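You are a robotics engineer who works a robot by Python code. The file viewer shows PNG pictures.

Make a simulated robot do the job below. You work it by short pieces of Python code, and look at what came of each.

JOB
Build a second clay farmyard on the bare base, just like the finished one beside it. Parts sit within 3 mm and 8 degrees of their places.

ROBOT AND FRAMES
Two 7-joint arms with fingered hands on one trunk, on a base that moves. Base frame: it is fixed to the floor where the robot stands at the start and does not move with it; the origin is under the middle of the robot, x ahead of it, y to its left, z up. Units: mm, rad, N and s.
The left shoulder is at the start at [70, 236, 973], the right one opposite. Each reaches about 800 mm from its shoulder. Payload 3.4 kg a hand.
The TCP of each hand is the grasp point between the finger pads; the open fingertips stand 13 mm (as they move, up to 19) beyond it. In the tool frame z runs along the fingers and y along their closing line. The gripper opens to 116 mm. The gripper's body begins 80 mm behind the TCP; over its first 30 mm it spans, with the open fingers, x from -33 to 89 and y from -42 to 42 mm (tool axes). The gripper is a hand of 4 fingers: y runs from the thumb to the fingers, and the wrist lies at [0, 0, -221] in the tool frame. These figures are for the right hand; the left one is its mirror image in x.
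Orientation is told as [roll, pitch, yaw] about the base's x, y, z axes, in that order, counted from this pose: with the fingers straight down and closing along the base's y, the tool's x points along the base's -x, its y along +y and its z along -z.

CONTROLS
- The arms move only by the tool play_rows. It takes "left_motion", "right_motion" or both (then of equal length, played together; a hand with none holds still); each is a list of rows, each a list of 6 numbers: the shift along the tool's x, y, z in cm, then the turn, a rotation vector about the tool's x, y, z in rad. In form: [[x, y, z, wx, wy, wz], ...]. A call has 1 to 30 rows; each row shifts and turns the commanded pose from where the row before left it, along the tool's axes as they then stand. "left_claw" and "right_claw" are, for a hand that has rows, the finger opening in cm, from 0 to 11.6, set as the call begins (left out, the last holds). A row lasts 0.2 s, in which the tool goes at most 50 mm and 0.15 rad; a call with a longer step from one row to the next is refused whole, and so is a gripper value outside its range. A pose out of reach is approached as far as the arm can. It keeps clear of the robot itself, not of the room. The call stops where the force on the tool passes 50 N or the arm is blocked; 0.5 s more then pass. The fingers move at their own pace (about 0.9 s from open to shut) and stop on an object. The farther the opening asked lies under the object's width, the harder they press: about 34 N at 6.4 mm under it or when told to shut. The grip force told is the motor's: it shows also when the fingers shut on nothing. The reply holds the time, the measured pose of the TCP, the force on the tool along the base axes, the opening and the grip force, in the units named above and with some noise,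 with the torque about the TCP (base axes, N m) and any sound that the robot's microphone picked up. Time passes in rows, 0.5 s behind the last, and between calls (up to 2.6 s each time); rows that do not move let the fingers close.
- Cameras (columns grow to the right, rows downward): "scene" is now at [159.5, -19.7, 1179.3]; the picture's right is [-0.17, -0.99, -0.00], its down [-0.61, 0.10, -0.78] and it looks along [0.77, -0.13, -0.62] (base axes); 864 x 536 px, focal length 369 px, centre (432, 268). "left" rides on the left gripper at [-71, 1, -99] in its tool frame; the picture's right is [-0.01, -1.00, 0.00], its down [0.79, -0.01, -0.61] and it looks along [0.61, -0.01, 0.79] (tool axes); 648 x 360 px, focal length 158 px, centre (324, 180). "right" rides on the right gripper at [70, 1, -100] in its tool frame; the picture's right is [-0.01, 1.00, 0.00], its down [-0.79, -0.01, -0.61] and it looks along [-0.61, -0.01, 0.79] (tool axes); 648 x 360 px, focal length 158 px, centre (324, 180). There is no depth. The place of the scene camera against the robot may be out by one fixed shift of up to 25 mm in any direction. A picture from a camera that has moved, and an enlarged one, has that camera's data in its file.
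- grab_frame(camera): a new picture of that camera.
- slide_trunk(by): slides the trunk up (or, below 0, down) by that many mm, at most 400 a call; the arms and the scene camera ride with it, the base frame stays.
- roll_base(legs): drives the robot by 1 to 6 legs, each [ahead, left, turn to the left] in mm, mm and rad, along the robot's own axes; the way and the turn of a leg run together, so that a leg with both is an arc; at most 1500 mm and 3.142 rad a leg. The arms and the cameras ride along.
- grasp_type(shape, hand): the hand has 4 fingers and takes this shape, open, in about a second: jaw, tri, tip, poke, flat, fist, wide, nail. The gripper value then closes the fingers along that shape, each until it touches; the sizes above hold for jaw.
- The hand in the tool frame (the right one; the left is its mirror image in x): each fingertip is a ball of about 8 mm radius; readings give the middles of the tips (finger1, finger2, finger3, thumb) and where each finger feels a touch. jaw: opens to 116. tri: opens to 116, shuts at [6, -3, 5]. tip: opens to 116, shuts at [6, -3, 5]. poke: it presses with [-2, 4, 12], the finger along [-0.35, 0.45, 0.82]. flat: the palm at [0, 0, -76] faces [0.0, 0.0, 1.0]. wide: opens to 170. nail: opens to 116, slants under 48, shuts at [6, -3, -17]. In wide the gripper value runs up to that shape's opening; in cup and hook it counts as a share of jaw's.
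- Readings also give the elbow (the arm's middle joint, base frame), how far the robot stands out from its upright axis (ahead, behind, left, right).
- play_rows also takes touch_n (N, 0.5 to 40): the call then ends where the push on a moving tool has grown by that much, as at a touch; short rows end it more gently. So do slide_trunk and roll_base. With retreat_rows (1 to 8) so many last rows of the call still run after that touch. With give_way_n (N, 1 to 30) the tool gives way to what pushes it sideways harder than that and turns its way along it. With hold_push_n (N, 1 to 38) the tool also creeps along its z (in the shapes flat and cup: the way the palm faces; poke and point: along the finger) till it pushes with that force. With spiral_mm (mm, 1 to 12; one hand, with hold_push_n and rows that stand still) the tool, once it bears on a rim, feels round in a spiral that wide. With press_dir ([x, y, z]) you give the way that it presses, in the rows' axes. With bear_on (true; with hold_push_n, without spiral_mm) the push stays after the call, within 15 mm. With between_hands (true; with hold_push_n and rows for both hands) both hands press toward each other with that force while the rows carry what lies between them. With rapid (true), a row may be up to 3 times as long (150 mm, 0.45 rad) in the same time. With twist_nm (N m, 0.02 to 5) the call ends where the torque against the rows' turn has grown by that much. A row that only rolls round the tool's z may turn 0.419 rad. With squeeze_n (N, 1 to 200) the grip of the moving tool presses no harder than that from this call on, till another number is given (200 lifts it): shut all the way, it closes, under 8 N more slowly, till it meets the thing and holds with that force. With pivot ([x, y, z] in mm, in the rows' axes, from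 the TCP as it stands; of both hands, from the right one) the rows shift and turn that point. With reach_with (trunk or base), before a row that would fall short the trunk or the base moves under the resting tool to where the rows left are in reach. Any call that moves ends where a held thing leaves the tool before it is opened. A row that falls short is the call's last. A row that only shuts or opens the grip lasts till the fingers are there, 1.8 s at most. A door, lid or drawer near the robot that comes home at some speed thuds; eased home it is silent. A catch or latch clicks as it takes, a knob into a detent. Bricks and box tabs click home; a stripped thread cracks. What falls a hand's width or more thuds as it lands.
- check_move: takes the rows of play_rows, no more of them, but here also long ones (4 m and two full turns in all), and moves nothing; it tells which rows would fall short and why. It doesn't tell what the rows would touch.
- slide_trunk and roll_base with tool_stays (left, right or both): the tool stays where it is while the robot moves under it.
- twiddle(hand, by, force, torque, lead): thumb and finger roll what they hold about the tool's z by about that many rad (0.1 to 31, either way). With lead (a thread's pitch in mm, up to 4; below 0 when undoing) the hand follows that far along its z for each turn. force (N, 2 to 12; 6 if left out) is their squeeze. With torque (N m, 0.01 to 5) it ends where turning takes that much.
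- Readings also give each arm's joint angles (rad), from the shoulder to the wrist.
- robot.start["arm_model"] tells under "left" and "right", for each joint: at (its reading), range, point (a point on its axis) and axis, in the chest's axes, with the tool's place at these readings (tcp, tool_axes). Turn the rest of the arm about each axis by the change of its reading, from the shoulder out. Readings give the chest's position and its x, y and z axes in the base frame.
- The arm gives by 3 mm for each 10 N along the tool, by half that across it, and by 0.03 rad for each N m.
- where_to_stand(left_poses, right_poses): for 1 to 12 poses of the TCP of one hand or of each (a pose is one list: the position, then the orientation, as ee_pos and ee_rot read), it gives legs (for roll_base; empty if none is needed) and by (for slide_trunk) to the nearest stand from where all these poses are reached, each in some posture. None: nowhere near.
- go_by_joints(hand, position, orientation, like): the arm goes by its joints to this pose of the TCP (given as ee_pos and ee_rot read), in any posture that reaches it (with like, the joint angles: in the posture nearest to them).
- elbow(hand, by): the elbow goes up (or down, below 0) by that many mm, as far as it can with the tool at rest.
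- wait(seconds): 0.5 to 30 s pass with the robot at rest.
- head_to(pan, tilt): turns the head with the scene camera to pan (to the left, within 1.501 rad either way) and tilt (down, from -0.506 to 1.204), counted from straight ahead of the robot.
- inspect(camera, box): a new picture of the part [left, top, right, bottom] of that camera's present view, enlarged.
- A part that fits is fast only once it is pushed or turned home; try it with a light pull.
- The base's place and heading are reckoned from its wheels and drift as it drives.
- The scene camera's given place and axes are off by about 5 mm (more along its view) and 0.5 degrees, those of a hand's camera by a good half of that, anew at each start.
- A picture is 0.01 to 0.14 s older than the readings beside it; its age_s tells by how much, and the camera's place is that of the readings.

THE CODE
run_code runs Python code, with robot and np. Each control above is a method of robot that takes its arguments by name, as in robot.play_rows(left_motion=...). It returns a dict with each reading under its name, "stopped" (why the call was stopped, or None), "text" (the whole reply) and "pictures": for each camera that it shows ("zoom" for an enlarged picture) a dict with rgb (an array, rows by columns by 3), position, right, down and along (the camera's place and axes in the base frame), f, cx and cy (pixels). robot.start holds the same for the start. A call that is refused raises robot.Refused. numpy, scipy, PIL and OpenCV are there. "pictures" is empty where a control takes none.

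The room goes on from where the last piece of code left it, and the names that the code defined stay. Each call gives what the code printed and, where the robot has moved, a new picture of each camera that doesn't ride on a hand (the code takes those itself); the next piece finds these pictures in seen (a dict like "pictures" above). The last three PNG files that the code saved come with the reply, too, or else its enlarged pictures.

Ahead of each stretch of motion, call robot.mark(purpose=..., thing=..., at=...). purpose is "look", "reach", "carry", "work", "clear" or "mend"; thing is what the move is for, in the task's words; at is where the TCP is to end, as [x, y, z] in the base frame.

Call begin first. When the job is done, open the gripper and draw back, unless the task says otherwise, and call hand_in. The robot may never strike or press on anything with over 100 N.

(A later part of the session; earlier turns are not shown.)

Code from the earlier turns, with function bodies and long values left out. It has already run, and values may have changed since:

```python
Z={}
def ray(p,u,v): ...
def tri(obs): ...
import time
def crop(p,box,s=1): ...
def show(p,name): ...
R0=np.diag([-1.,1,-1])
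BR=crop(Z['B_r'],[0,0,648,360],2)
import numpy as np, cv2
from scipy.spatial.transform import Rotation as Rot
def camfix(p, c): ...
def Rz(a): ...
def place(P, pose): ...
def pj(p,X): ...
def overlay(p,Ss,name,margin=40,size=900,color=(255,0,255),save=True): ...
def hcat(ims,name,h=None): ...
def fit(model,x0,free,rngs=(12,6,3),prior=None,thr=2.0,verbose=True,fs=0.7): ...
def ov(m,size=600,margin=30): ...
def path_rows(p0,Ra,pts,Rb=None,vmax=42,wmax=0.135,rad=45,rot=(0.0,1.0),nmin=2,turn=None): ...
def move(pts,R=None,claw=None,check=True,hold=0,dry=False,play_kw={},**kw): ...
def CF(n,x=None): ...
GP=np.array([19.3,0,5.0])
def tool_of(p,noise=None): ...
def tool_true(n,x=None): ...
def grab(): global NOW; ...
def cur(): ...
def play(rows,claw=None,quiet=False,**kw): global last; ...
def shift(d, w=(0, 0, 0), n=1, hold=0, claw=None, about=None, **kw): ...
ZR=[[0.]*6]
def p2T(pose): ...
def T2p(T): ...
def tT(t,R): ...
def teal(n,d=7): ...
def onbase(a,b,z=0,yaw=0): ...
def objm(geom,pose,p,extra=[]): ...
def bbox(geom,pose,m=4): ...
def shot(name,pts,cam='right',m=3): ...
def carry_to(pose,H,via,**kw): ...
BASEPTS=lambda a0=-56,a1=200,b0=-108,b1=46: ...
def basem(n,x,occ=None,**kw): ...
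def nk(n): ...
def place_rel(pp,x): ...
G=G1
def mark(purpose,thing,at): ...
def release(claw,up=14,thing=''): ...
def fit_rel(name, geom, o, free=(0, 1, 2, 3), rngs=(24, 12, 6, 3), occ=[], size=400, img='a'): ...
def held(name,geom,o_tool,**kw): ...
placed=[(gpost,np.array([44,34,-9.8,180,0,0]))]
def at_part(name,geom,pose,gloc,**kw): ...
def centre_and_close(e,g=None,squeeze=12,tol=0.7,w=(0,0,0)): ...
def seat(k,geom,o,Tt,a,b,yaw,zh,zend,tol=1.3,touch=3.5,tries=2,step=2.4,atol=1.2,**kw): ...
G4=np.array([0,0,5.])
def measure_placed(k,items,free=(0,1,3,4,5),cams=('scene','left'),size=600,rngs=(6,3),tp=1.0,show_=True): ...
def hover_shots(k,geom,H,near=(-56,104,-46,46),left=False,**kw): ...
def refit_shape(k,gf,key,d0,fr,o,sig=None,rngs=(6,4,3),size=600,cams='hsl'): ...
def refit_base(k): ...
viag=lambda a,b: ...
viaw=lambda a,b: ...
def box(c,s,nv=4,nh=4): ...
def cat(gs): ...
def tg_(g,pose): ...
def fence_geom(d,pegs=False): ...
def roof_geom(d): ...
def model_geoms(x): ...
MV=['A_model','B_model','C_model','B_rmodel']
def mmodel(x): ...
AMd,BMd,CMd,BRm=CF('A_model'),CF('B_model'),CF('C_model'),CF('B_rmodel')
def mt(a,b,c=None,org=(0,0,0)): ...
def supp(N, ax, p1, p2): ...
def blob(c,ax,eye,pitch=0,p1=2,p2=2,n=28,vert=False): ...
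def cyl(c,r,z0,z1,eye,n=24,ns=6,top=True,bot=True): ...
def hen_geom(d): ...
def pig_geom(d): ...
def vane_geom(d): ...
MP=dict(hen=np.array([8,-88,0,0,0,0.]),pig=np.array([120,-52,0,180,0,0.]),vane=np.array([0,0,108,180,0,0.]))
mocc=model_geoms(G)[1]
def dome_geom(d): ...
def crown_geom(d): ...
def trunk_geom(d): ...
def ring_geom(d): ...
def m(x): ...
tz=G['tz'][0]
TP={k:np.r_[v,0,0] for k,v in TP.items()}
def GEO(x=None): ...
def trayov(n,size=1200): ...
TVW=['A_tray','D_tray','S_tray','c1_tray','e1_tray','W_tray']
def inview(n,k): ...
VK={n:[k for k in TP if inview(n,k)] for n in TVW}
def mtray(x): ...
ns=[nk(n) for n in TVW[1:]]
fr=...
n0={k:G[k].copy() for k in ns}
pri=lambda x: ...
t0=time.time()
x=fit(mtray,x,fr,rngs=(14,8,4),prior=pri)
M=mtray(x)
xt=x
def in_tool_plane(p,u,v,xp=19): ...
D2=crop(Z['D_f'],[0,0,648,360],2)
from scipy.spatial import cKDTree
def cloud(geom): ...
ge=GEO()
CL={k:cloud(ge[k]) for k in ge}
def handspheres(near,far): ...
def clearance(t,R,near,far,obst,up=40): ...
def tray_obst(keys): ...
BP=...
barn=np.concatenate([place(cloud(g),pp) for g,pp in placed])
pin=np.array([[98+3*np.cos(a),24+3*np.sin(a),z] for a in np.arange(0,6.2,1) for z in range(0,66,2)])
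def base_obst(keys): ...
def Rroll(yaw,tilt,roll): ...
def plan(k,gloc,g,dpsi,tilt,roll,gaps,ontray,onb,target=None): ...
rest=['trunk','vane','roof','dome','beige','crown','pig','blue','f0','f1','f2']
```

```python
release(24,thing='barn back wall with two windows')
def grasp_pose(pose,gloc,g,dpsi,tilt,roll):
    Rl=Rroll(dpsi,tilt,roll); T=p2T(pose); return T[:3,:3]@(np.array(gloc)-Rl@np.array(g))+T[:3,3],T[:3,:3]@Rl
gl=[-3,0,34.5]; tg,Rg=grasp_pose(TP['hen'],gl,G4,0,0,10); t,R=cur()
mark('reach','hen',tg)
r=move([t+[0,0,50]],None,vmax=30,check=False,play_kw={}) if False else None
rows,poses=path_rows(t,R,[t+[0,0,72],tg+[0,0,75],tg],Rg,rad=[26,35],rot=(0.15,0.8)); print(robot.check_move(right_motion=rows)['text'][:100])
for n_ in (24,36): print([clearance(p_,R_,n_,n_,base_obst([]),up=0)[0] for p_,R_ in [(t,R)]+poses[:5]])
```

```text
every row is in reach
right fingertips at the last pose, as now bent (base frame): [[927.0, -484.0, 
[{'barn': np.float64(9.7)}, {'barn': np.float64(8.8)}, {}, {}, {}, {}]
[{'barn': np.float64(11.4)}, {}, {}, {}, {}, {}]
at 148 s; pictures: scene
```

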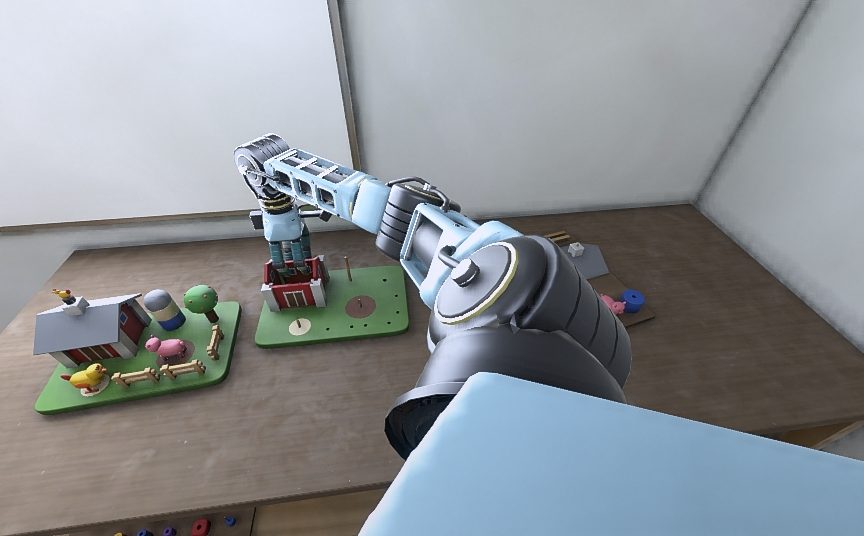

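```python
r=move([t+[0,0,72],tg+[0,0,75],tg],Rg,claw=38,rad=[26,35],rot=(0.15,0.8),hold=2)
ge=GEO(); e,H,oL=at_part('f1_h',ge['hen'],TP['hen'],gl,rngs=(20,10,5,3),size=600)
x=refit_base('f2'); G['bp']=x['bp']; ims=measure_placed('f2',range(8)); hcat(ims,'b')
```

```text
t 151.7 stop: None | pos [927.5, -454.9, 808.8] rpy [  9.8   -0.29 132.7 ] F [0.2, -0.8, -0.4] T [0.0, -0.04, 0.01] gap 39.3 grip 0.1
   q [0.562, 1.993, -1.632, 1.281, -0.77, 1.0, -0.279] elbow [729.1, -514.0, 1217.2] chest z 1143.8
    right_mean force: [0.32, -0.24, -0.21]
    right_fingertips: [[19.0, 26.7, 4.9], [-19.5, 26.8, 5.4], [-18.3, -26.4, 4.5], [18.1, -26.3, 4.3]]
    right joints allow a turn about the tool's z of: [4.014, -2.793]
   cam-tcp [ 929.36 -455.07  808.17] [  9.82  -0.31 132.71]
fit: ['29/64 1.09']
moved by [ 2.26 -0.58  0.18  0.04  0.    0.  ] sd [0.14 0.1  0.39 0.16]
grasp point in tool [ 2.6  -3.18  3.06]
fit: ['137/144 0.08', '139/148 0.20']
base moved by [-0.03  0.17  0.   -0.02] [array([-0.07, -0.07,  0.02,  0.06, -0.06,  0.07]), array([-0.5 ,  0.34,  1.02, -0.37, -0.75, -0.22])]
fit: ['137/144 0.08', '138/148 0.19']
fit: ['286/334 0.25', '295/341 0.25']
0 [ 43.57  34.16  -9.8  180.23   0.34   0.05]
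1 [ 43.72 -33.92  -9.8   89.81  -0.09   0.23]
2 [-44.38 -34.55  -9.8    0.01  -0.22  -0.16]
3 [-44.38  33.46  -9.8  -89.9    0.15  -0.38]
4 [ -1.01 -34.35   0.1    0.41  -0.04  -0.18]
5 [-44.69  -0.89   0.   -90.13   0.18   0.23]
6 [43.05  1.76  0.   90.09 -0.1  -0.26]
7 [ 0.49 33.77  0.1   1.7  -0.09  0.72]
noise [array([ 0.04, -0.  ,  0.09,  0.12, -0.21,  0.21]), array([-0.5 ,  0.34,  1.03, -0.37, -0.75, -0.22])]
at 152 s; pictures: scene, a.png, b.png
```

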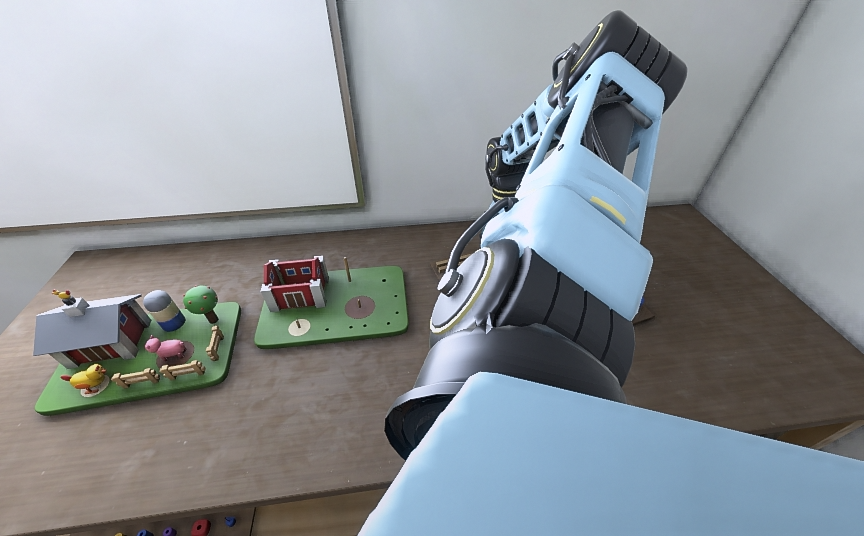

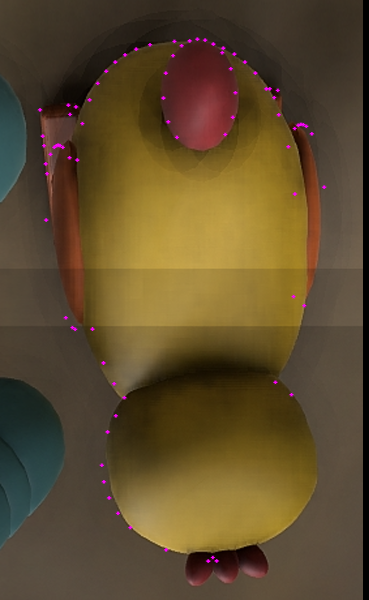

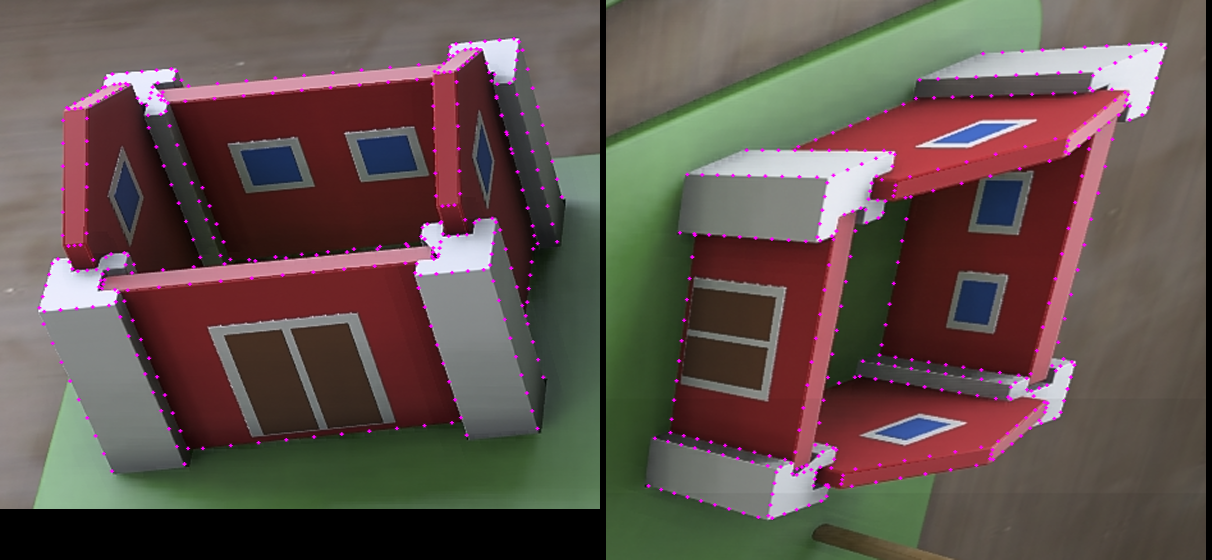

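```python
def blob(c,ax,eye,pitch=0,p1=2,p2=2,n=28,vert=False):
    R=Rot.from_euler('y',-np.radians(pitch)).as_matrix()
    if vert: R=np.array([[0,1,0],[0,0,1],[1,0,0.]]); ax=[ax[2],ax[0],ax[1]]
    e=R.T@(np.array(eye)-c); D=np.linalg.norm(e); e=e/D; ax=np.abs(np.array(ax,float))
    es=e/ax; es/=np.linalg.norm(es); u=np.cross(es,[0.31,0.57,0.76]); u/=np.linalg.norm(u); v=np.cross(es,u); a=np.linspace(0,2*np.pi,n,endpoint=False)[:,None]
    s=np.cos(a)*u+np.sin(a)*v; m=np.sign(s)*np.abs(s)**(1+0.7*(np.array([p1,p2,p2])-2))/ax; m-=np.outer(m@e,e); m/=np.linalg.norm(m,axis=1)[:,None]; N=m
    for i in range(3):
        P=supp(N,ax,p1,p2); k=((P*m).sum(1)/(D-P@e))[:,None]; N=m+k*e
    P=supp(N,ax,p1,p2); T=np.cross(N,e); T/=np.linalg.norm(T,axis=1)[:,None]
    Q=(e*D+(P-e*D)*(D/(D-P@e))[:,None])*0.97
    return np.stack([P,P+0.2*T],1)@R.T+c,[Q@R.T+c]
def hen_geom(d):
    def g(e):
        gs=[blob(np.array([d[0],0,d[1]]),d[2:5],e,0,d[5],d[6],48),blob(np.array([d[7],0,d[8]]),d[9:12],e,0,d[33],d[33],n=36),blob(np.array([d[12],0,d[13]]),d[14:17],e,d[17],n=20),blob(np.array([d[18],0,d[19]]),[d[20],d[21],d[21]],e,n=12)]
        gs+=[blob(np.array([d[22],s*d[23],d[24]]),d[25:28],e,n=18) for s in(-1,1)]+[box((d[28],s*d[29],0),d[30:33],nv=1,nh=[4,1,4,1]) for s in(-1,1)]
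        gs+=[blob(np.array([d[34],s*d[35],d[36]+(s==0)*d[40]]),d[37:40],e,n=8) for s in(-1,0,1)]
        return cat(gs)
    return g
def pig_geom(d):
    def g(e):
        gs=[blob(np.array([d[0],0,d[1]]),d[2:5],e,0,d[5],d[6],48),blob(np.array([d[7],0,d[8]]),d[9:12],e,0,d[30],d[30],n=36),blob(np.array([d[12],0,d[13]]),[d[14]]*3,e,n=14),blob(np.array([d[15],0,d[16]]),d[17:20],e,n=14)]
        gs+=[blob(np.array([d[20],s*d[21],d[22]]),d[23:26],e,n=12) for s in(-1,1)]+[cyl((d[26]+u*d[27],s*d[28]),d[29],0.5,9,e,n=10,ns=3,top=False) for s in(-1,1) for u in(-1,1)]
        return cat(gs)
    return g
Xc,ec=tri([(AMd,667,645),(BMd,494,628),(BRm,443,377)]); print((Xc-G['mp'][:3])@Rz(np.radians(G['mp'][3]))-[8,-88,0],ec)
G['hen']=np.r_[G['hen'][:33],2.3,25.5,3.3,45,1.7,1.7,3.3,0.5]; G['pig']=np.r_[G['pig'][:30],2.3]; GF=dict(hen=hen_geom,pig=pig_geom,vane=vane_geom)
for k_ in ns: G[k_]=xt[k_]
def fit_animal(nm,close,oc,trayviews,sgx={}):
    def m(x):
        g=GF[nm](x[nm]); flo=[np.array([[600,-200,tz-.3],[1200,-200,tz-.3],[1200,-900,tz-.3],[600,-900,tz-.3]])]
        return [objm(g,T2p(p2T(G['mp'])@p2T(x['o'])),CF(n),mocc) for n in MV]+[objm(g,x['ot'],CF(n),flo) for n in trayviews]+[objm(g,x['oc'],CF(close))]
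    d0=G[nm].copy(); sg=np.ones(len(d0))*0.7
    for i,v in sgx.items(): sg[i]=v
    x=fit(m,{nm:d0,'o':MP[nm],'ot':TP[nm],'oc':oc},{nm:None,'o':[3],'ot':[0,1,2,3],'oc':[0,1,2,3]},rngs=(12,8,5,3),prior=lambda x:np.r_[(x[nm]-d0)/sg,(x['oc'][2]-tz)/1.5]); print(x[nm],x['o'],x['ot'],x['oc']); M=m(x); hcat([ov(M[i],430,12) for i in(0,1,4,-1)],'a'); return x
x=fit_animal('hen','f1_h',oL,['A_tray','D_tray'],{17:15,5:.3,6:.3,33:.3,30:.3,31:.3,32:.3})
```

```text
[27.22 -0.15 43.75] [0.3, 0.46, 0.28]
fit: ['114/154 0.47', '99/153 0.66', '94/148 0.69', '112/156 0.41', '108/161 0.56', '88/146 0.80', '98/149 0.55']
[  0.01  19.76  21.26  12.56  13.47   2.75   2.43  18.95  34.49   9.95  11.43  10.78 -22.08  31.11   8.69   3.43   4.94 -60.4   31.07  33.58   3.37   2.49
  -1.92  12.75  19.99  10.41   1.52   6.71   0.35  12.06  17.99   4.43   2.33   2.25  25.48   2.59  44.19   0.04   1.7    1.81   0.4 ] [  8.   -88.     0.     0.27   0.     0.  ] [ 928.64 -452.46  770.02  132.4     0.      0.  ] [ 930.86 -452.96  769.6   132.49    0.      0.  ]
at 152 s; pictures: a.png
```

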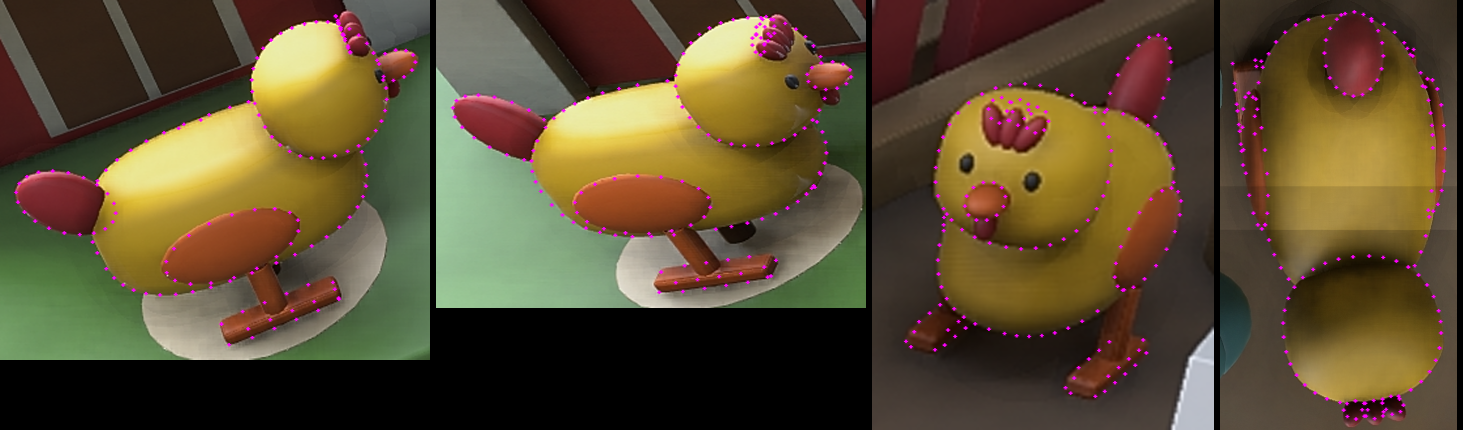

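```python
G['hen']=x['hen']; _hg=hen_geom
def hen_geom(d):
    def g(e):
        S,F=_hg(d)(e); return S[:-24],F[:-3]
    return g
GF['hen']=hen_geom; ghen=hen_geom(G['hen']); oL=x['oc']; t,R=tool_true('f1_h'); e=R.T@(place(gl,oL)-t); print(e); H=np.linalg.inv(tT(t,R))@p2T(oL); H[:3,3]-=e-G4
centre_and_close(e,g=G4,squeeze=10)
H=held('f3_h',ghen,H,size=500,rngs=(20,10,5,3)); show(crop(NOW,[250,80,400,230],5),'b')
```

```text
[ 2.49 -3.17  3.56]
t 154.8 stop: None | pos [933.1, -455.1, 809.4] rpy [  9.8   -0.17 132.7 ] F [0.2, 1.1, 0.3] T [0.02, 0.02, 0.02] gap 6.2 grip 6.8
   q [0.564, 1.983, -1.628, 1.255, -0.766, 1.012, -0.288] elbow [728.5, -518.3, 1216.3] chest z 1143.8
    right_mean force: [0.05, -0.1, 0.11]
    right_fingertips: [[19.0, 7.9, 4.7], [-19.1, 13.6, 4.7], [-19.0, -15.0, 3.5], [18.0, -6.7, 4.1]]
    right_touch: [[17.2, 3.3, 5.3], [-22.2, 9.3, 3.8], [-23.3, -10.8, 5.4], [17.1, -2.0, 5.7]]
    right joints allow a turn about the tool's z of: [4.014, -2.793]
   cam-tcp [ 933.99 -453.88  808.93] [  9.79  -0.2  132.61]
fit: ['28/40 0.65']
moved by [ 1.31 -1.38  3.69 -1.86  1.58 -0.21] sd [0.37 0.35 0.35 0.7  0.79 0.66]
at 155 s; pictures: scene, a.png, b.png
```

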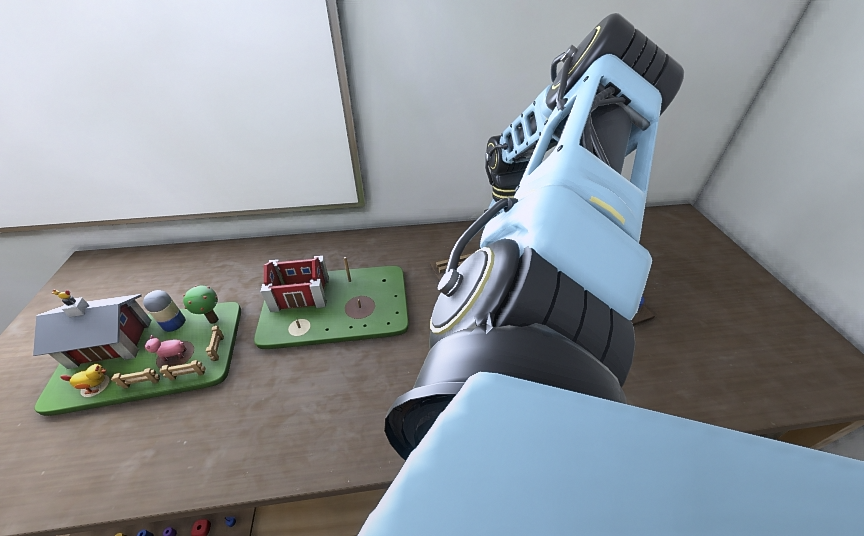

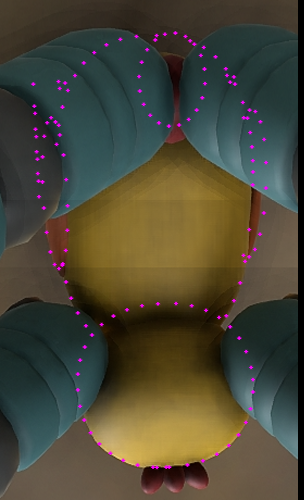

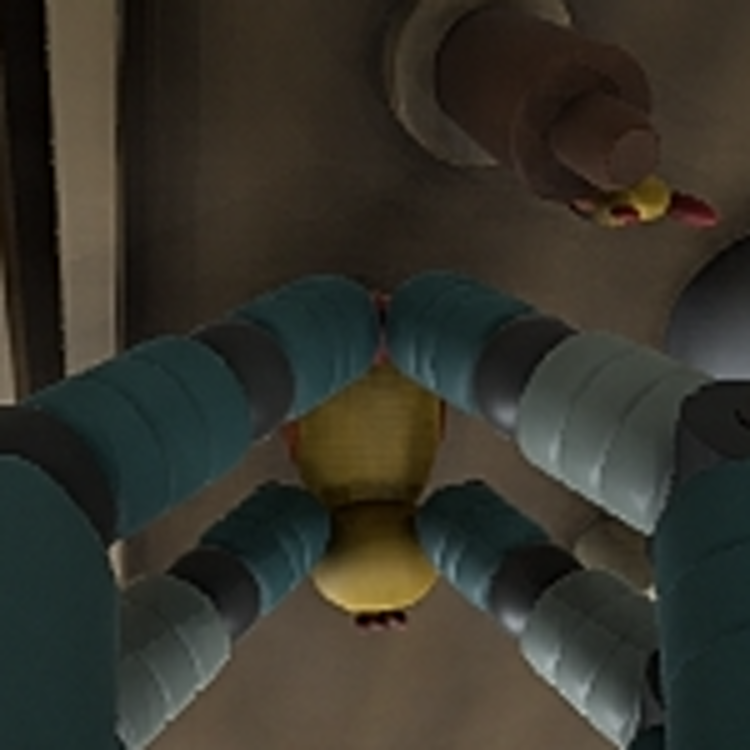

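```python
t,R=tool_true('f3_h'); o1=T2p(tT(t,R)@H); o1[2]=oL[2]; o1[4:]=0
for dx in [3,5]:
    o0=oL.copy(); o0[:3]=place([dx,0,0],oL); o2=fit_rel('f3_h',ghen,o0,free=(0,1,2,3),rngs=(14,8,4),size=600); print(o2, 'head in tool',R.T@(place([19,0,34.5],o2)-t),'tail',R.T@(place([-22.1,0,31.1],o2)-t))
```

```text
fit: ['21/43 1.11']
moved by [ 1.5   0.09  0.03 -1.9   0.    0.  ] sd [0.18 0.16 0.25 0.37]
[ 930.32 -450.65  769.63  130.58    0.      0.  ] head in tool [-23.83  -0.98   4.78] tail [17.26 -0.11  8.24]
fit: ['21/43 1.16']
moved by [ 2.66 -1.24 -0.17 -1.95  0.    0.  ] sd [0.17 0.14 0.23 0.39]
[ 930.13 -450.51  769.44  130.53    0.      0.  ] head in tool [-24.06  -0.99   4.97] tail [17.02 -0.08  8.44]
at 155 s; pictures: a.png
```

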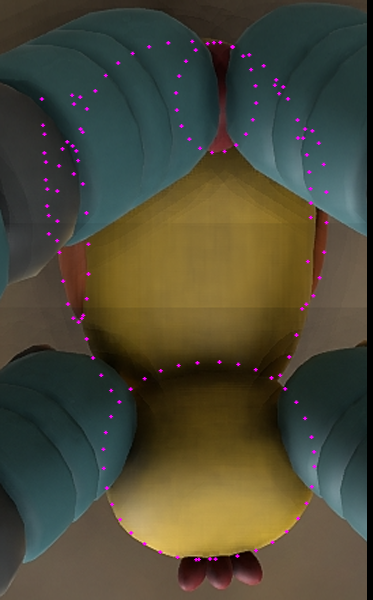

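```python
mark('mend','hen',cur()[0]+R@[-5,0,0])
play(ZR,claw=32,quiet=True); shift(cur()[1]@[-5.2,-0.4,-0.5],w=(0,0,-1.5),quiet=True,hold=1)
o0=o2.copy(); e,H,oL=at_part('f4_h',ghen,o0,[19,0,34.5],rngs=(24,12,6,3),size=500,img='b'); t,R=tool_true('f4_h'); print('tail',R.T@(place([-22.1,0,31.1],oL)-t),oL)
```

```text
fit: ['71/129 0.90']
moved by [-1.14  0.51  0.82  0.12  0.    0.  ] sd [0.07 0.05 0.14 0.08]
grasp point in tool [-20.51   0.72   4.62]
tail [20.6   0.53  7.92] [ 929.   -450.    770.26  130.65    0.      0.  ]
at 157 s; pictures: scene, b.png
```

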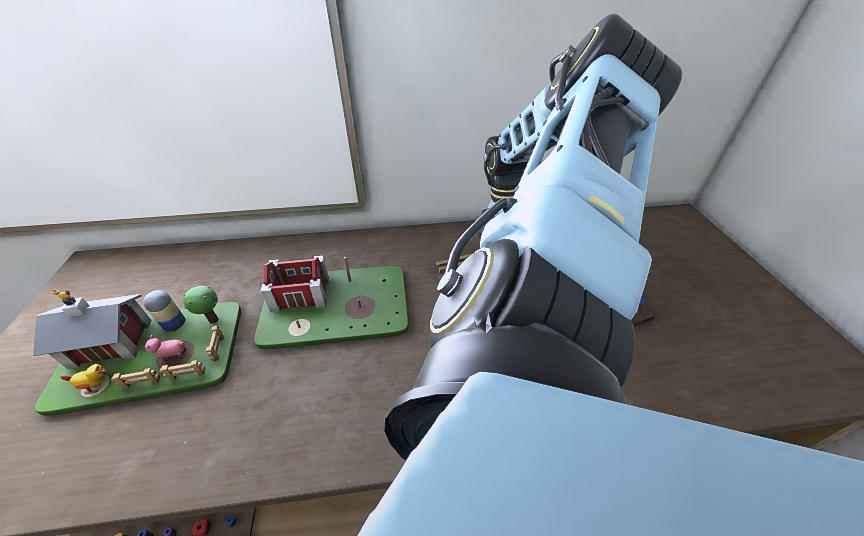

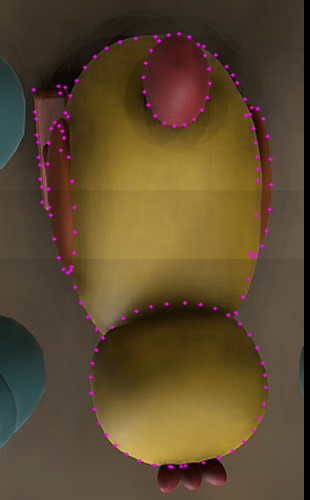

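```python
H[:3,3]-=e-np.array([-19,0.3,4.6]); centre_and_close(e,g=[-19,0.3,4.6],squeeze=9)
o=T2p(tT(*cur())@H); shot('f5_h',bbox(ghen,o)); o2=fit_rel('f5_h',ghen,o,free=(0,1,2,3),rngs=(14,8,4),size=500); t,R=tool_true('f5_h'); print(o2, 'head in tool',R.T@(place([19,0,34.5],o2)-t),'tail',R.T@(place([-22.1,0,31.1],o2)-t))
```

```text
t 159.6 stop: None | pos [928.6, -450.4, 811.3] rpy [  9.63  -0.11 131.21] F [0.2, 0.3, 3.2] T [-0.01, -0.11, -0.06] gap 8.0 grip 8.5
   q [0.555, 1.988, -1.613, 1.271, -0.77, 1.011, -0.248] elbow [727.5, -514.0, 1217.2] chest z 1143.8
    right_mean force: [0.22, -0.04, 0.93]
    right_fingertips: [[18.8, 5.5, 4.7], [-18.9, 17.5, 4.9], [-18.5, -17.2, 3.7], [18.8, -6.9, 2.8]]
    right_touch: [[21.0, 2.0, 5.8], [-18.8, 11.1, 5.1], [-18.5, -11.1, 6.2], [16.2, -5.7, 11.3]]
    right joints allow a turn about the tool's z of: [4.014, -2.793]
   cam-tcp [ 929.22 -449.47  810.99] [  9.76  -0.09 131.14]
fit: ['24/55 1.31']
moved by [ 0.72 -0.44 -1.1   0.97  0.    0.  ] sd [0.1  0.07 0.17 0.16]
[ 929.1  -450.69  770.96  131.57   -0.18    0.07] head in tool [-18.19   0.18   5.69] tail [22.92 -0.7   8.88]
at 160 s; pictures: scene, a.png
```

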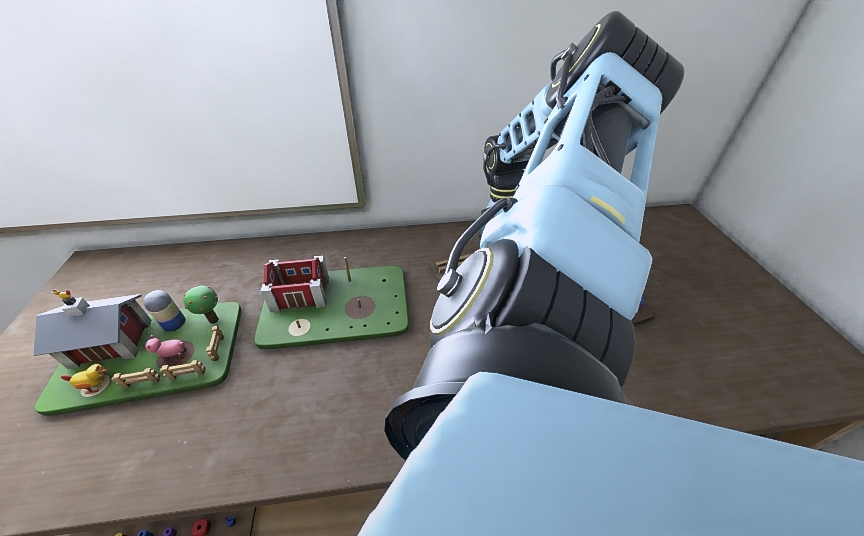

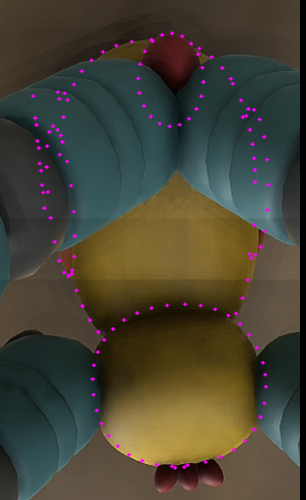

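```python
H=np.linalg.inv(tT(t,R))@p2T(o2); mark('carry','hen',(p2T(onbase(8,-88,0,0))@np.linalg.inv(H))[:3,3])
r=move(cur()[0]+[0,0,22],vmax=14,hold=1,check=False)
o=T2p(tT(*cur())@H); shot('f6_h',bbox(ghen,o)); o2=fit_rel('f6_h',ghen,o,free=range(6),rngs=(20,14,8,4),size=500); t,R=tool_true('f6_h'); print(o2, 'head in tool',R.T@(place([19,0,34.5],o2)-t),'tail',R.T@(place([-22.1,0,31.1],o2)-t))
```

```text
t 160.9 stop: None | pos [929.5, -451.6, 832.2] rpy [  9.74  -0.17 131.21] F [0.2, 0.8, -0.1] T [-0.01, 0.01, -0.04] gap 6.3 grip 7.6
   q [0.546, 2.039, -1.576, 1.293, -0.775, 1.052, -0.248] elbow [725.1, -518.7, 1225.1] chest z 1143.8
    right_fingertips: [[19.3, 2.9, 2.8], [-19.3, 17.0, 3.8], [-18.5, -17.2, 3.7], [17.8, -4.7, 2.9]]
    right_touch: [-, [-19.7, 11.4, 6.3], [-17.7, -12.9, 5.9], -]
    right joints allow a turn about the tool's z of: [4.014, -2.793]
   cam-tcp [ 930.87 -449.77  832.2 ] [  9.87  -0.24 131.2 ]
fit: ['25/49 0.97']
moved by [-0.37  0.11  0.29 -0.48  1.6  -2.15] sd [0.4  0.36 0.38 0.15 0.37 0.55]
[ 930.26 -450.85  792.46  131.15    1.53   -2.22] head in tool [-17.21  -0.57   4.58] tail [23.74 -1.25  9.35]
at 161 s; pictures: scene, a.png
```

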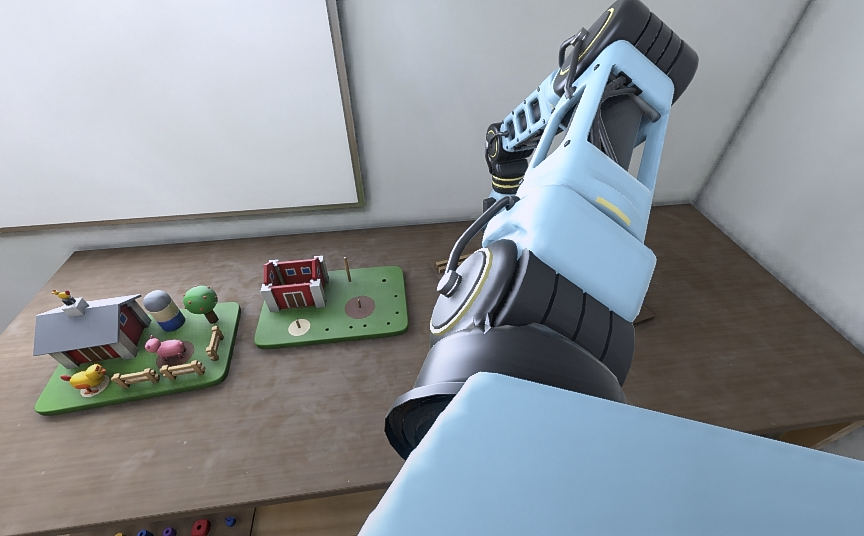

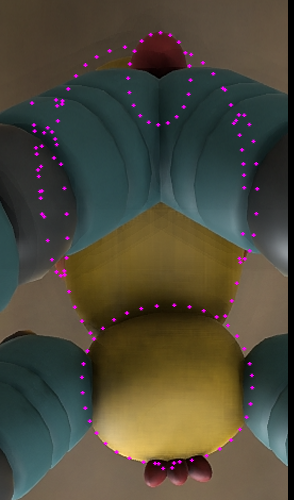

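```python
H=np.linalg.inv(tT(t,R))@p2T(o2); tgt=onbase(8,-88,22,0)
viah=lambda a,b:[[a[0],a[1],b[2]+26],[b[0],b[1],b[2]+26]]
dy=(tgt[3]-o2[3])%360; print(dy)
r=carry_to(tgt,H,viah,turn=dy,rad=[22,22],rot=(0.06,0.88),vmax=38,hold=2)
o=T2p(tT(*cur())@H); shot('f7_s',np.r_[bbox(ghen,o),BASEPTS()],'scene'); shot('f7_l',np.r_[bbox(ghen,o),BASEPTS()],'left')
hcat([overlay(CF(n),objm(ghen,o,CF(n))[1],'',60,600,save=False) for n in ['f7_s','f7_l']],'a')
```

```text
158.07835850340376
t 163.8 stop: stopped in row 13 (right hand): the held thing left the tool; the commanded pose is now the measured one | pos [841.3, -312.0, 862.9] rpy [   9.22    0.86 -163.81] F [0.3, -0.3, -0.6] T [-0.02, 0.0, 0.01] gap 6.9 grip 8.9
   q [0.48, 2.1, -1.124, 1.826, -1.304, 1.065, -0.559] elbow [714.6, -508.2, 1250.6] chest z 1143.9
    right_fingertips: [[19.3, 2.9, 2.8], [-19.0, 15.3, 5.0], [-18.5, -17.2, 3.7], [17.8, -4.7, 2.9]]
    right_touch: [-, [-17.9, 10.3, 6.0], [-18.2, -11.9, 5.8], -]
    right joints allow a turn about the tool's z of: [4.363, -2.443]
    stopped in row 13 (right hand): the held thing left the tool; the commanded pose is now the measured one
   cam-tcp [ 841.75 -312.02  861.96] [   9.2     0.88 -163.78]
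at 164 s; pictures: scene, a.png
```

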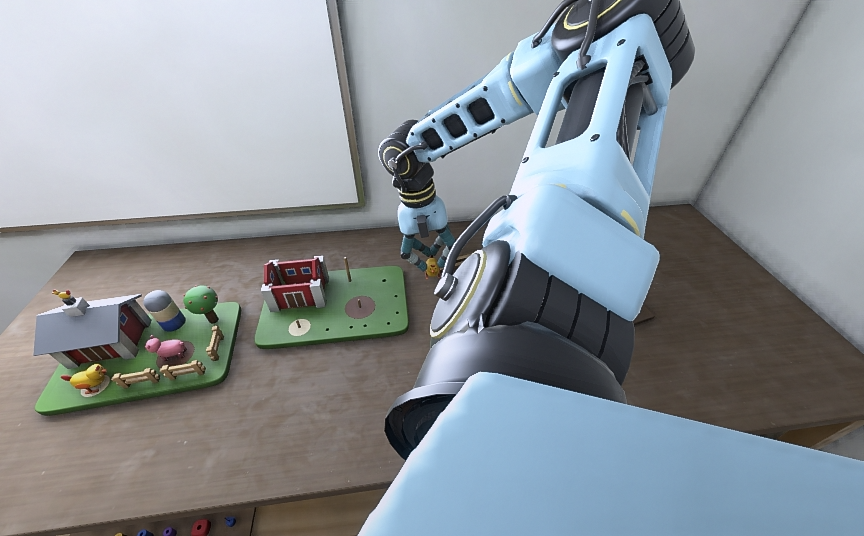

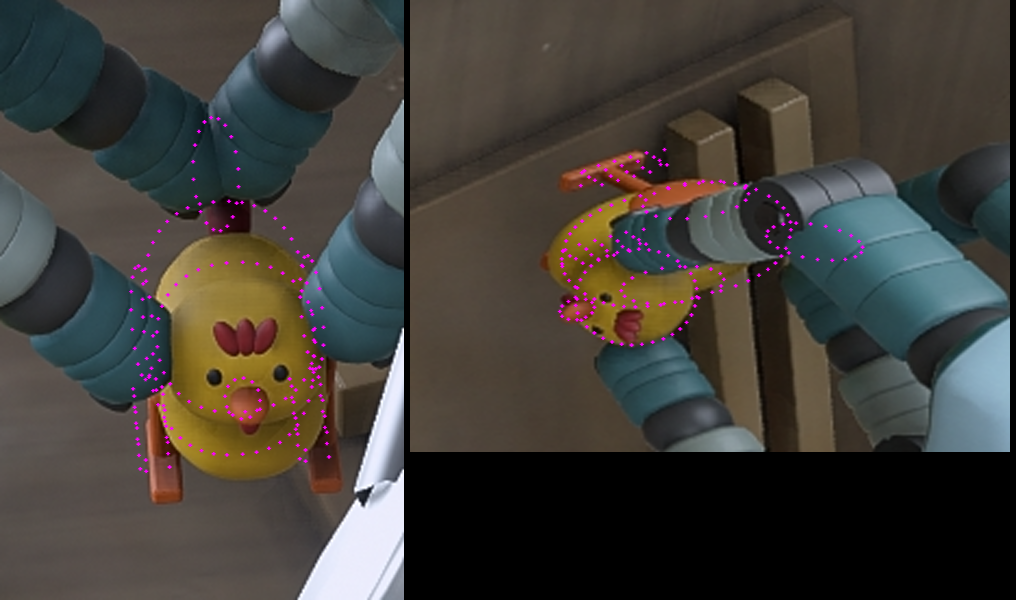

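```python
shot('f7_h',bbox(ghen,o,10))
def pitch_about(o,pt,deg):
    T=p2T(o); Rr=np.eye(4); Rr[:3,:3]=Rot.from_euler('y',np.radians(deg)).as_matrix(); Rr[:3,3]=np.array(pt)-Rr[:3,:3]@np.array(pt); return T2p(T@Rr)
def m(x): return [objm(ghen,x['o'],CF(n,x)) for n in ['f7_h','f7_s','f7_l']]
best=[]
for pd in [-8,-14,-20]:
    o0=pitch_about(o,[19,0,34.5],pd); x=fit(m,dict(G,o=o0),dict(o=None,n_right_f7=[0,1,2],n_left_f7=[0,1,2]),rngs=(14,8,5,3),prior=lambda x:np.r_[x['n_right_f7'][:3],x['n_left_f7'][:3],(x['o']-o0)/[3,3,3,5,5,8]]); print(x['o'],x['n_right_f7'])
hcat([ov(q,450) for q in m(x)],'a'); G['n_right_f7']=x['n_right_f7']; t,R=tool_true('f7_h'); print('head in tool',R.T@(place([19,0,34.5],x['o'])-t))
```

```text
fit: ['33/55 0.55', '67/102 0.65', '59/90 0.59']
[ 839.24 -315.18  818.72 -164.69    1.42   -6.85] [0.83 0.31 1.36 0.   0.   0.  ]
fit: ['23/50 1.09', '41/83 1.01', '38/84 1.11']
[ 837.4  -315.71  819.87 -165.41    2.48  -13.38] [ 0.39 -0.2  -2.82  0.    0.    0.  ]
fit: ['19/48 1.32', '48/89 0.90', '42/88 1.06']
[ 834.64 -316.79  818.76 -165.66    2.3   -17.18] [ 0.55 -0.15 -2.02  0.    0.    0.  ]
head in tool [-18.86  -0.67   6.54]
at 167 s; pictures: a.png
```

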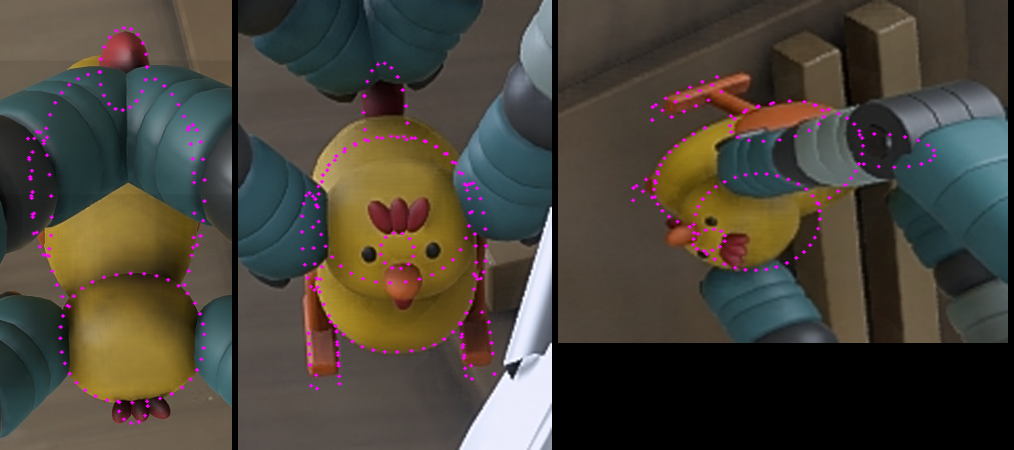

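```python
def free_fit(k,geom,o0,cams='hsl',rngs=(14,8,5,3),size=420,sig=[3,3,3,5,5,8],img='a'):
    grab(); ns=[]
    for c in cams:
        n=k+'_'+c; shot(n,np.r_[bbox(geom,o0,10)] if c=='h' else np.r_[bbox(geom,o0,10),BASEPTS()],dict(h='right',s='scene',l='left')[c]); ns.append(n)
    x=dict(G,o=o0); ks=[nk(n) for n in ns[1:]]
    def mb(x): return [basem(n,x,sum([objm(g,place_rel(pp,x),CF(n,x))[2]() for g,pp in placed],[])) for n in ns[1:]]
    x=fit(mb,x,{k_:None for k_ in ks},rngs=(12,4),prior=lambda x:np.concatenate([x[k_] for k_ in ks]))
    m=lambda x:[objm(geom,x['o'],CF(n,x)) for n in ns]; kh=nk(ns[0])
    x=fit(m,x,{'o':None,kh:[0,1,2]},rngs=rngs,prior=lambda x:np.r_[x[kh][:3]/1.2,(x['o']-o0)/sig])
    for n in ns: G[nk(n)]=x[nk(n)]
    print(x['o'],x[kh],x['_sd']); hcat([ov(q,size) for q in m(x)],img); Tt=tT(*tool_true(ns[0])); return x['o'],Tt,np.linalg.inv(Tt)@p2T(x['o'])
o,Tt,H=free_fit('f8',ghen,np.array([839.24,-315.18,818.72,-164.69,1.42,-6.85])); print('head',H@[19,0,34.5,1])
```

```text
fit: ['136/144 0.08', '142/148 0.19']
fit: ['33/55 0.45', '68/104 0.49', '61/92 0.70']
[ 838.84 -315.22  819.14 -164.66    1.25   -6.73] [0.92 0.92 1.3  0.   0.   0.  ] [0.19 0.08 0.17 0.1  0.19 0.17 0.08 0.23 0.2 ]
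head [-18.43  -0.88   6.23   1.  ]
at 169 s; pictures: a.png
```

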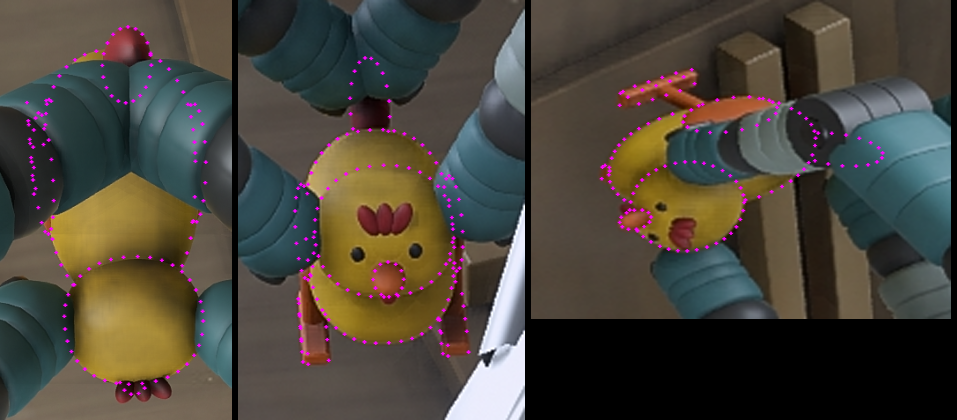

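```python
dy=(tgt[3]-o[3])%360; print(dy)
viah=lambda a,b:[[b[0],b[1],b[2]+26]]
r=carry_to(tgt,H,viah,turn=dy,rad=22,rot=(0,0.86),vmax=34,hold=2,play_kw=dict(squeeze_n=13))
kw=dict(near=(-56,104,-110,0),extra=placed,size=430,left=True)
if not r['stopped']: o,Tt,H=hover_shots('f9',ghen,H,rngs=(16,10,6,3),tiltp=6,**kw); print('head',H@[19,0,34.5,1])
```

```text
93.88354056205552
t 175.3 stop: None | pos [694.4, -93.5, 840.2] rpy [  8.08   7.79 -70.24] F [-0.7, -0.1, -0.9] T [0.0, 0.0, 0.0] gap 6.6 grip 13.3
   q [0.436, 1.45, -0.632, 1.888, -1.885, 1.286, -1.548] elbow [740.5, -427.5, 1109.0] chest z 1145.3
    right_mean force: [0.04, 0.27, -1.23]
    right_fingertips: [[19.3, 2.9, 2.8], [-19.0, 15.3, 5.0], [-18.8, -16.5, 4.5], [17.8, -4.7, 2.9]]
    right_touch: [-, [-18.4, 11.1, 6.3], [-18.1, -12.0, 5.3], -]
    right joints allow a turn about the tool's z of: [4.538, -1.396]
   cam-tcp [694.57 -92.09 838.76] [  8.13   7.92 -70.16]
fit: ['20/22 0.19', '27/55 1.06', '124/125 0.07', '86/99 0.14', '104/119 0.24', '126/179 0.37']
fit: ['35/61 0.81', '64/87 0.55', '34/50 0.66']
noise [ 1.39  2.09  0.38 -0.37  0.18  0.11] [-0.07  0.01  0.2   0.1  -0.12 -0.13] [-0.63  0.12  1.27 -0.51 -0.27 -0.08] sd [0.09 0.09 0.07 0.11 0.18 0.18]
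expected [  9.64 -87.65  22.05  -0.15  -0.09   0.23]
part on base [ 10.77 -87.1   21.1   -0.35   0.36  -2.03]
head [-18.22  -0.69   6.51   1.  ]
at 176 s; pictures: scene, a.png
```

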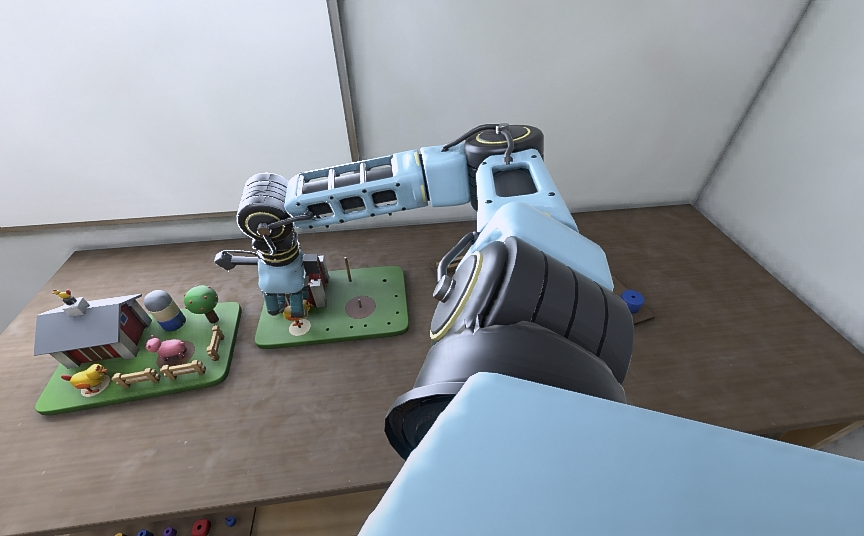

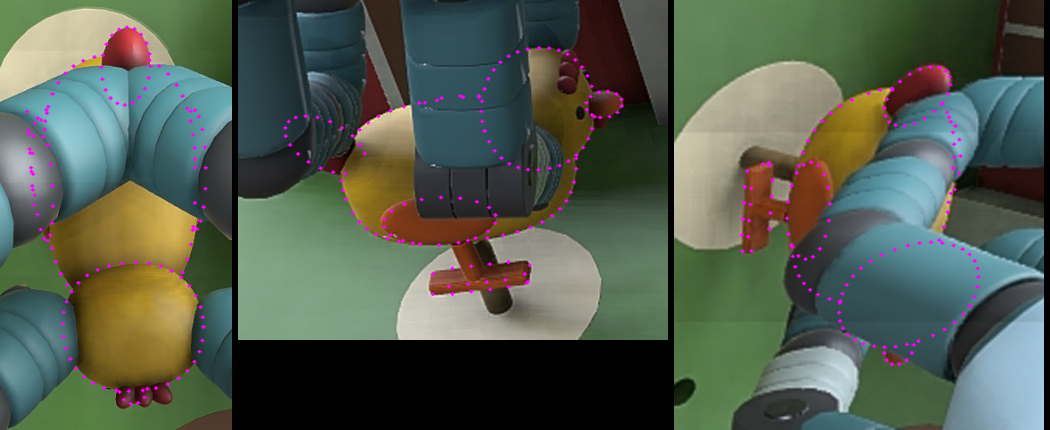

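```python
Tf=p2T(onbase(8,-88,0,0))@np.linalg.inv(H); print([clearance(Tf[:3,3],Tf[:3,:3],n_,f_,base_obst([]),up=40) for n_,f_ in [(-6,16),(30,30)]])
o,Tt,H=seat('g1',ghen,o,Tt,8,-88,0,17.5,-5,step=2.5,touch=2.5,atol=2.5,tiltp=6,**kw); print('head',H@[19,0,34.5,1])
```

```text
[({'barn': np.float64(7.8)}, np.float64(800.0)), ({'barn': np.float64(3.8)}, np.float64(799.1))]
fit: ['19/21 0.27', '18/35 0.83', '124/127 0.07', '91/111 0.18', '96/108 0.26', '124/167 0.33']
fit: ['25/50 0.99', '64/88 0.60', '39/53 0.39']
noise [ 1.45  2.24 -0.88 -0.52  0.33 -0.42] [-0.13 -0.01  0.04  0.03 -0.15 -0.15] [-0.75  0.19  1.16 -0.48 -0.41 -0.05] sd [0.1  0.1  0.07 0.15 0.21 0.21]
expected [  6.14 -87.92  20.37   0.1   -0.05  -0.07]
part on base [  7.83 -87.2   17.87  -0.08   0.12  -0.48]
grip 12.3
t 184.1 stop: stopped in row 10 (right hand): the force on the tool changed by as much as was asked; the commanded pose now lies on the row's line, as far along as the tool got | pos [691.7, -92.3, 820.3] rpy [  7.79  10.31 -69.33] F [1.0, 0.2, -0.1] T [0.02, -0.05, -0.02] gap 6.4 grip 12.9
   q [0.386, 1.468, -0.658, 1.887, -1.894, 1.162, -1.55] elbow [744.6, -431.4, 1115.6] chest z 1145.3
    right_fingertips: [[19.3, 2.9, 2.8], [-19.0, 15.3, 5.0], [-18.8, -16.5, 4.5], [17.8, -4.7, 2.9]]
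    right_touch: [-, [-17.8, 11.1, 6.0], [-18.9, -10.2, 5.4], -]
    right joints allow a turn about the tool's z of: [4.538, -1.396]
    stopped in row 10 (right hand): the force on the tool changed by as much as was asked; the commanded pose now lies on the row's line, as far along as the tool got
   cam-tcp [692.27 -91.45 819.98] [  7.76  10.28 -69.33]
fit: ['25/27 0.34', '27/37 0.42', '120/121 0.08', '79/102 0.24', '89/103 0.23', '126/157 0.26']
fit: ['34/64 0.78', '61/84 0.57', '33/49 0.44']
noise [ 1.56  1.08  1.59 -0.13  0.51  1.29] [-0.06 -0.09 -0.   -0.01 -0.07 -0.27] [-0.49  0.07  1.32 -0.52 -0.37 -0.21] sd [0.1  0.09 0.07 0.11 0.18 0.18]
expected [  9.3  -88.47  -1.87   0.31   0.17  -0.08]
part on base [  7.88 -88.4    0.06  -0.33   0.38   0.19]
head [-18.47  -0.45   7.04   1.  ]
at 185 s; pictures: scene, a.png
```

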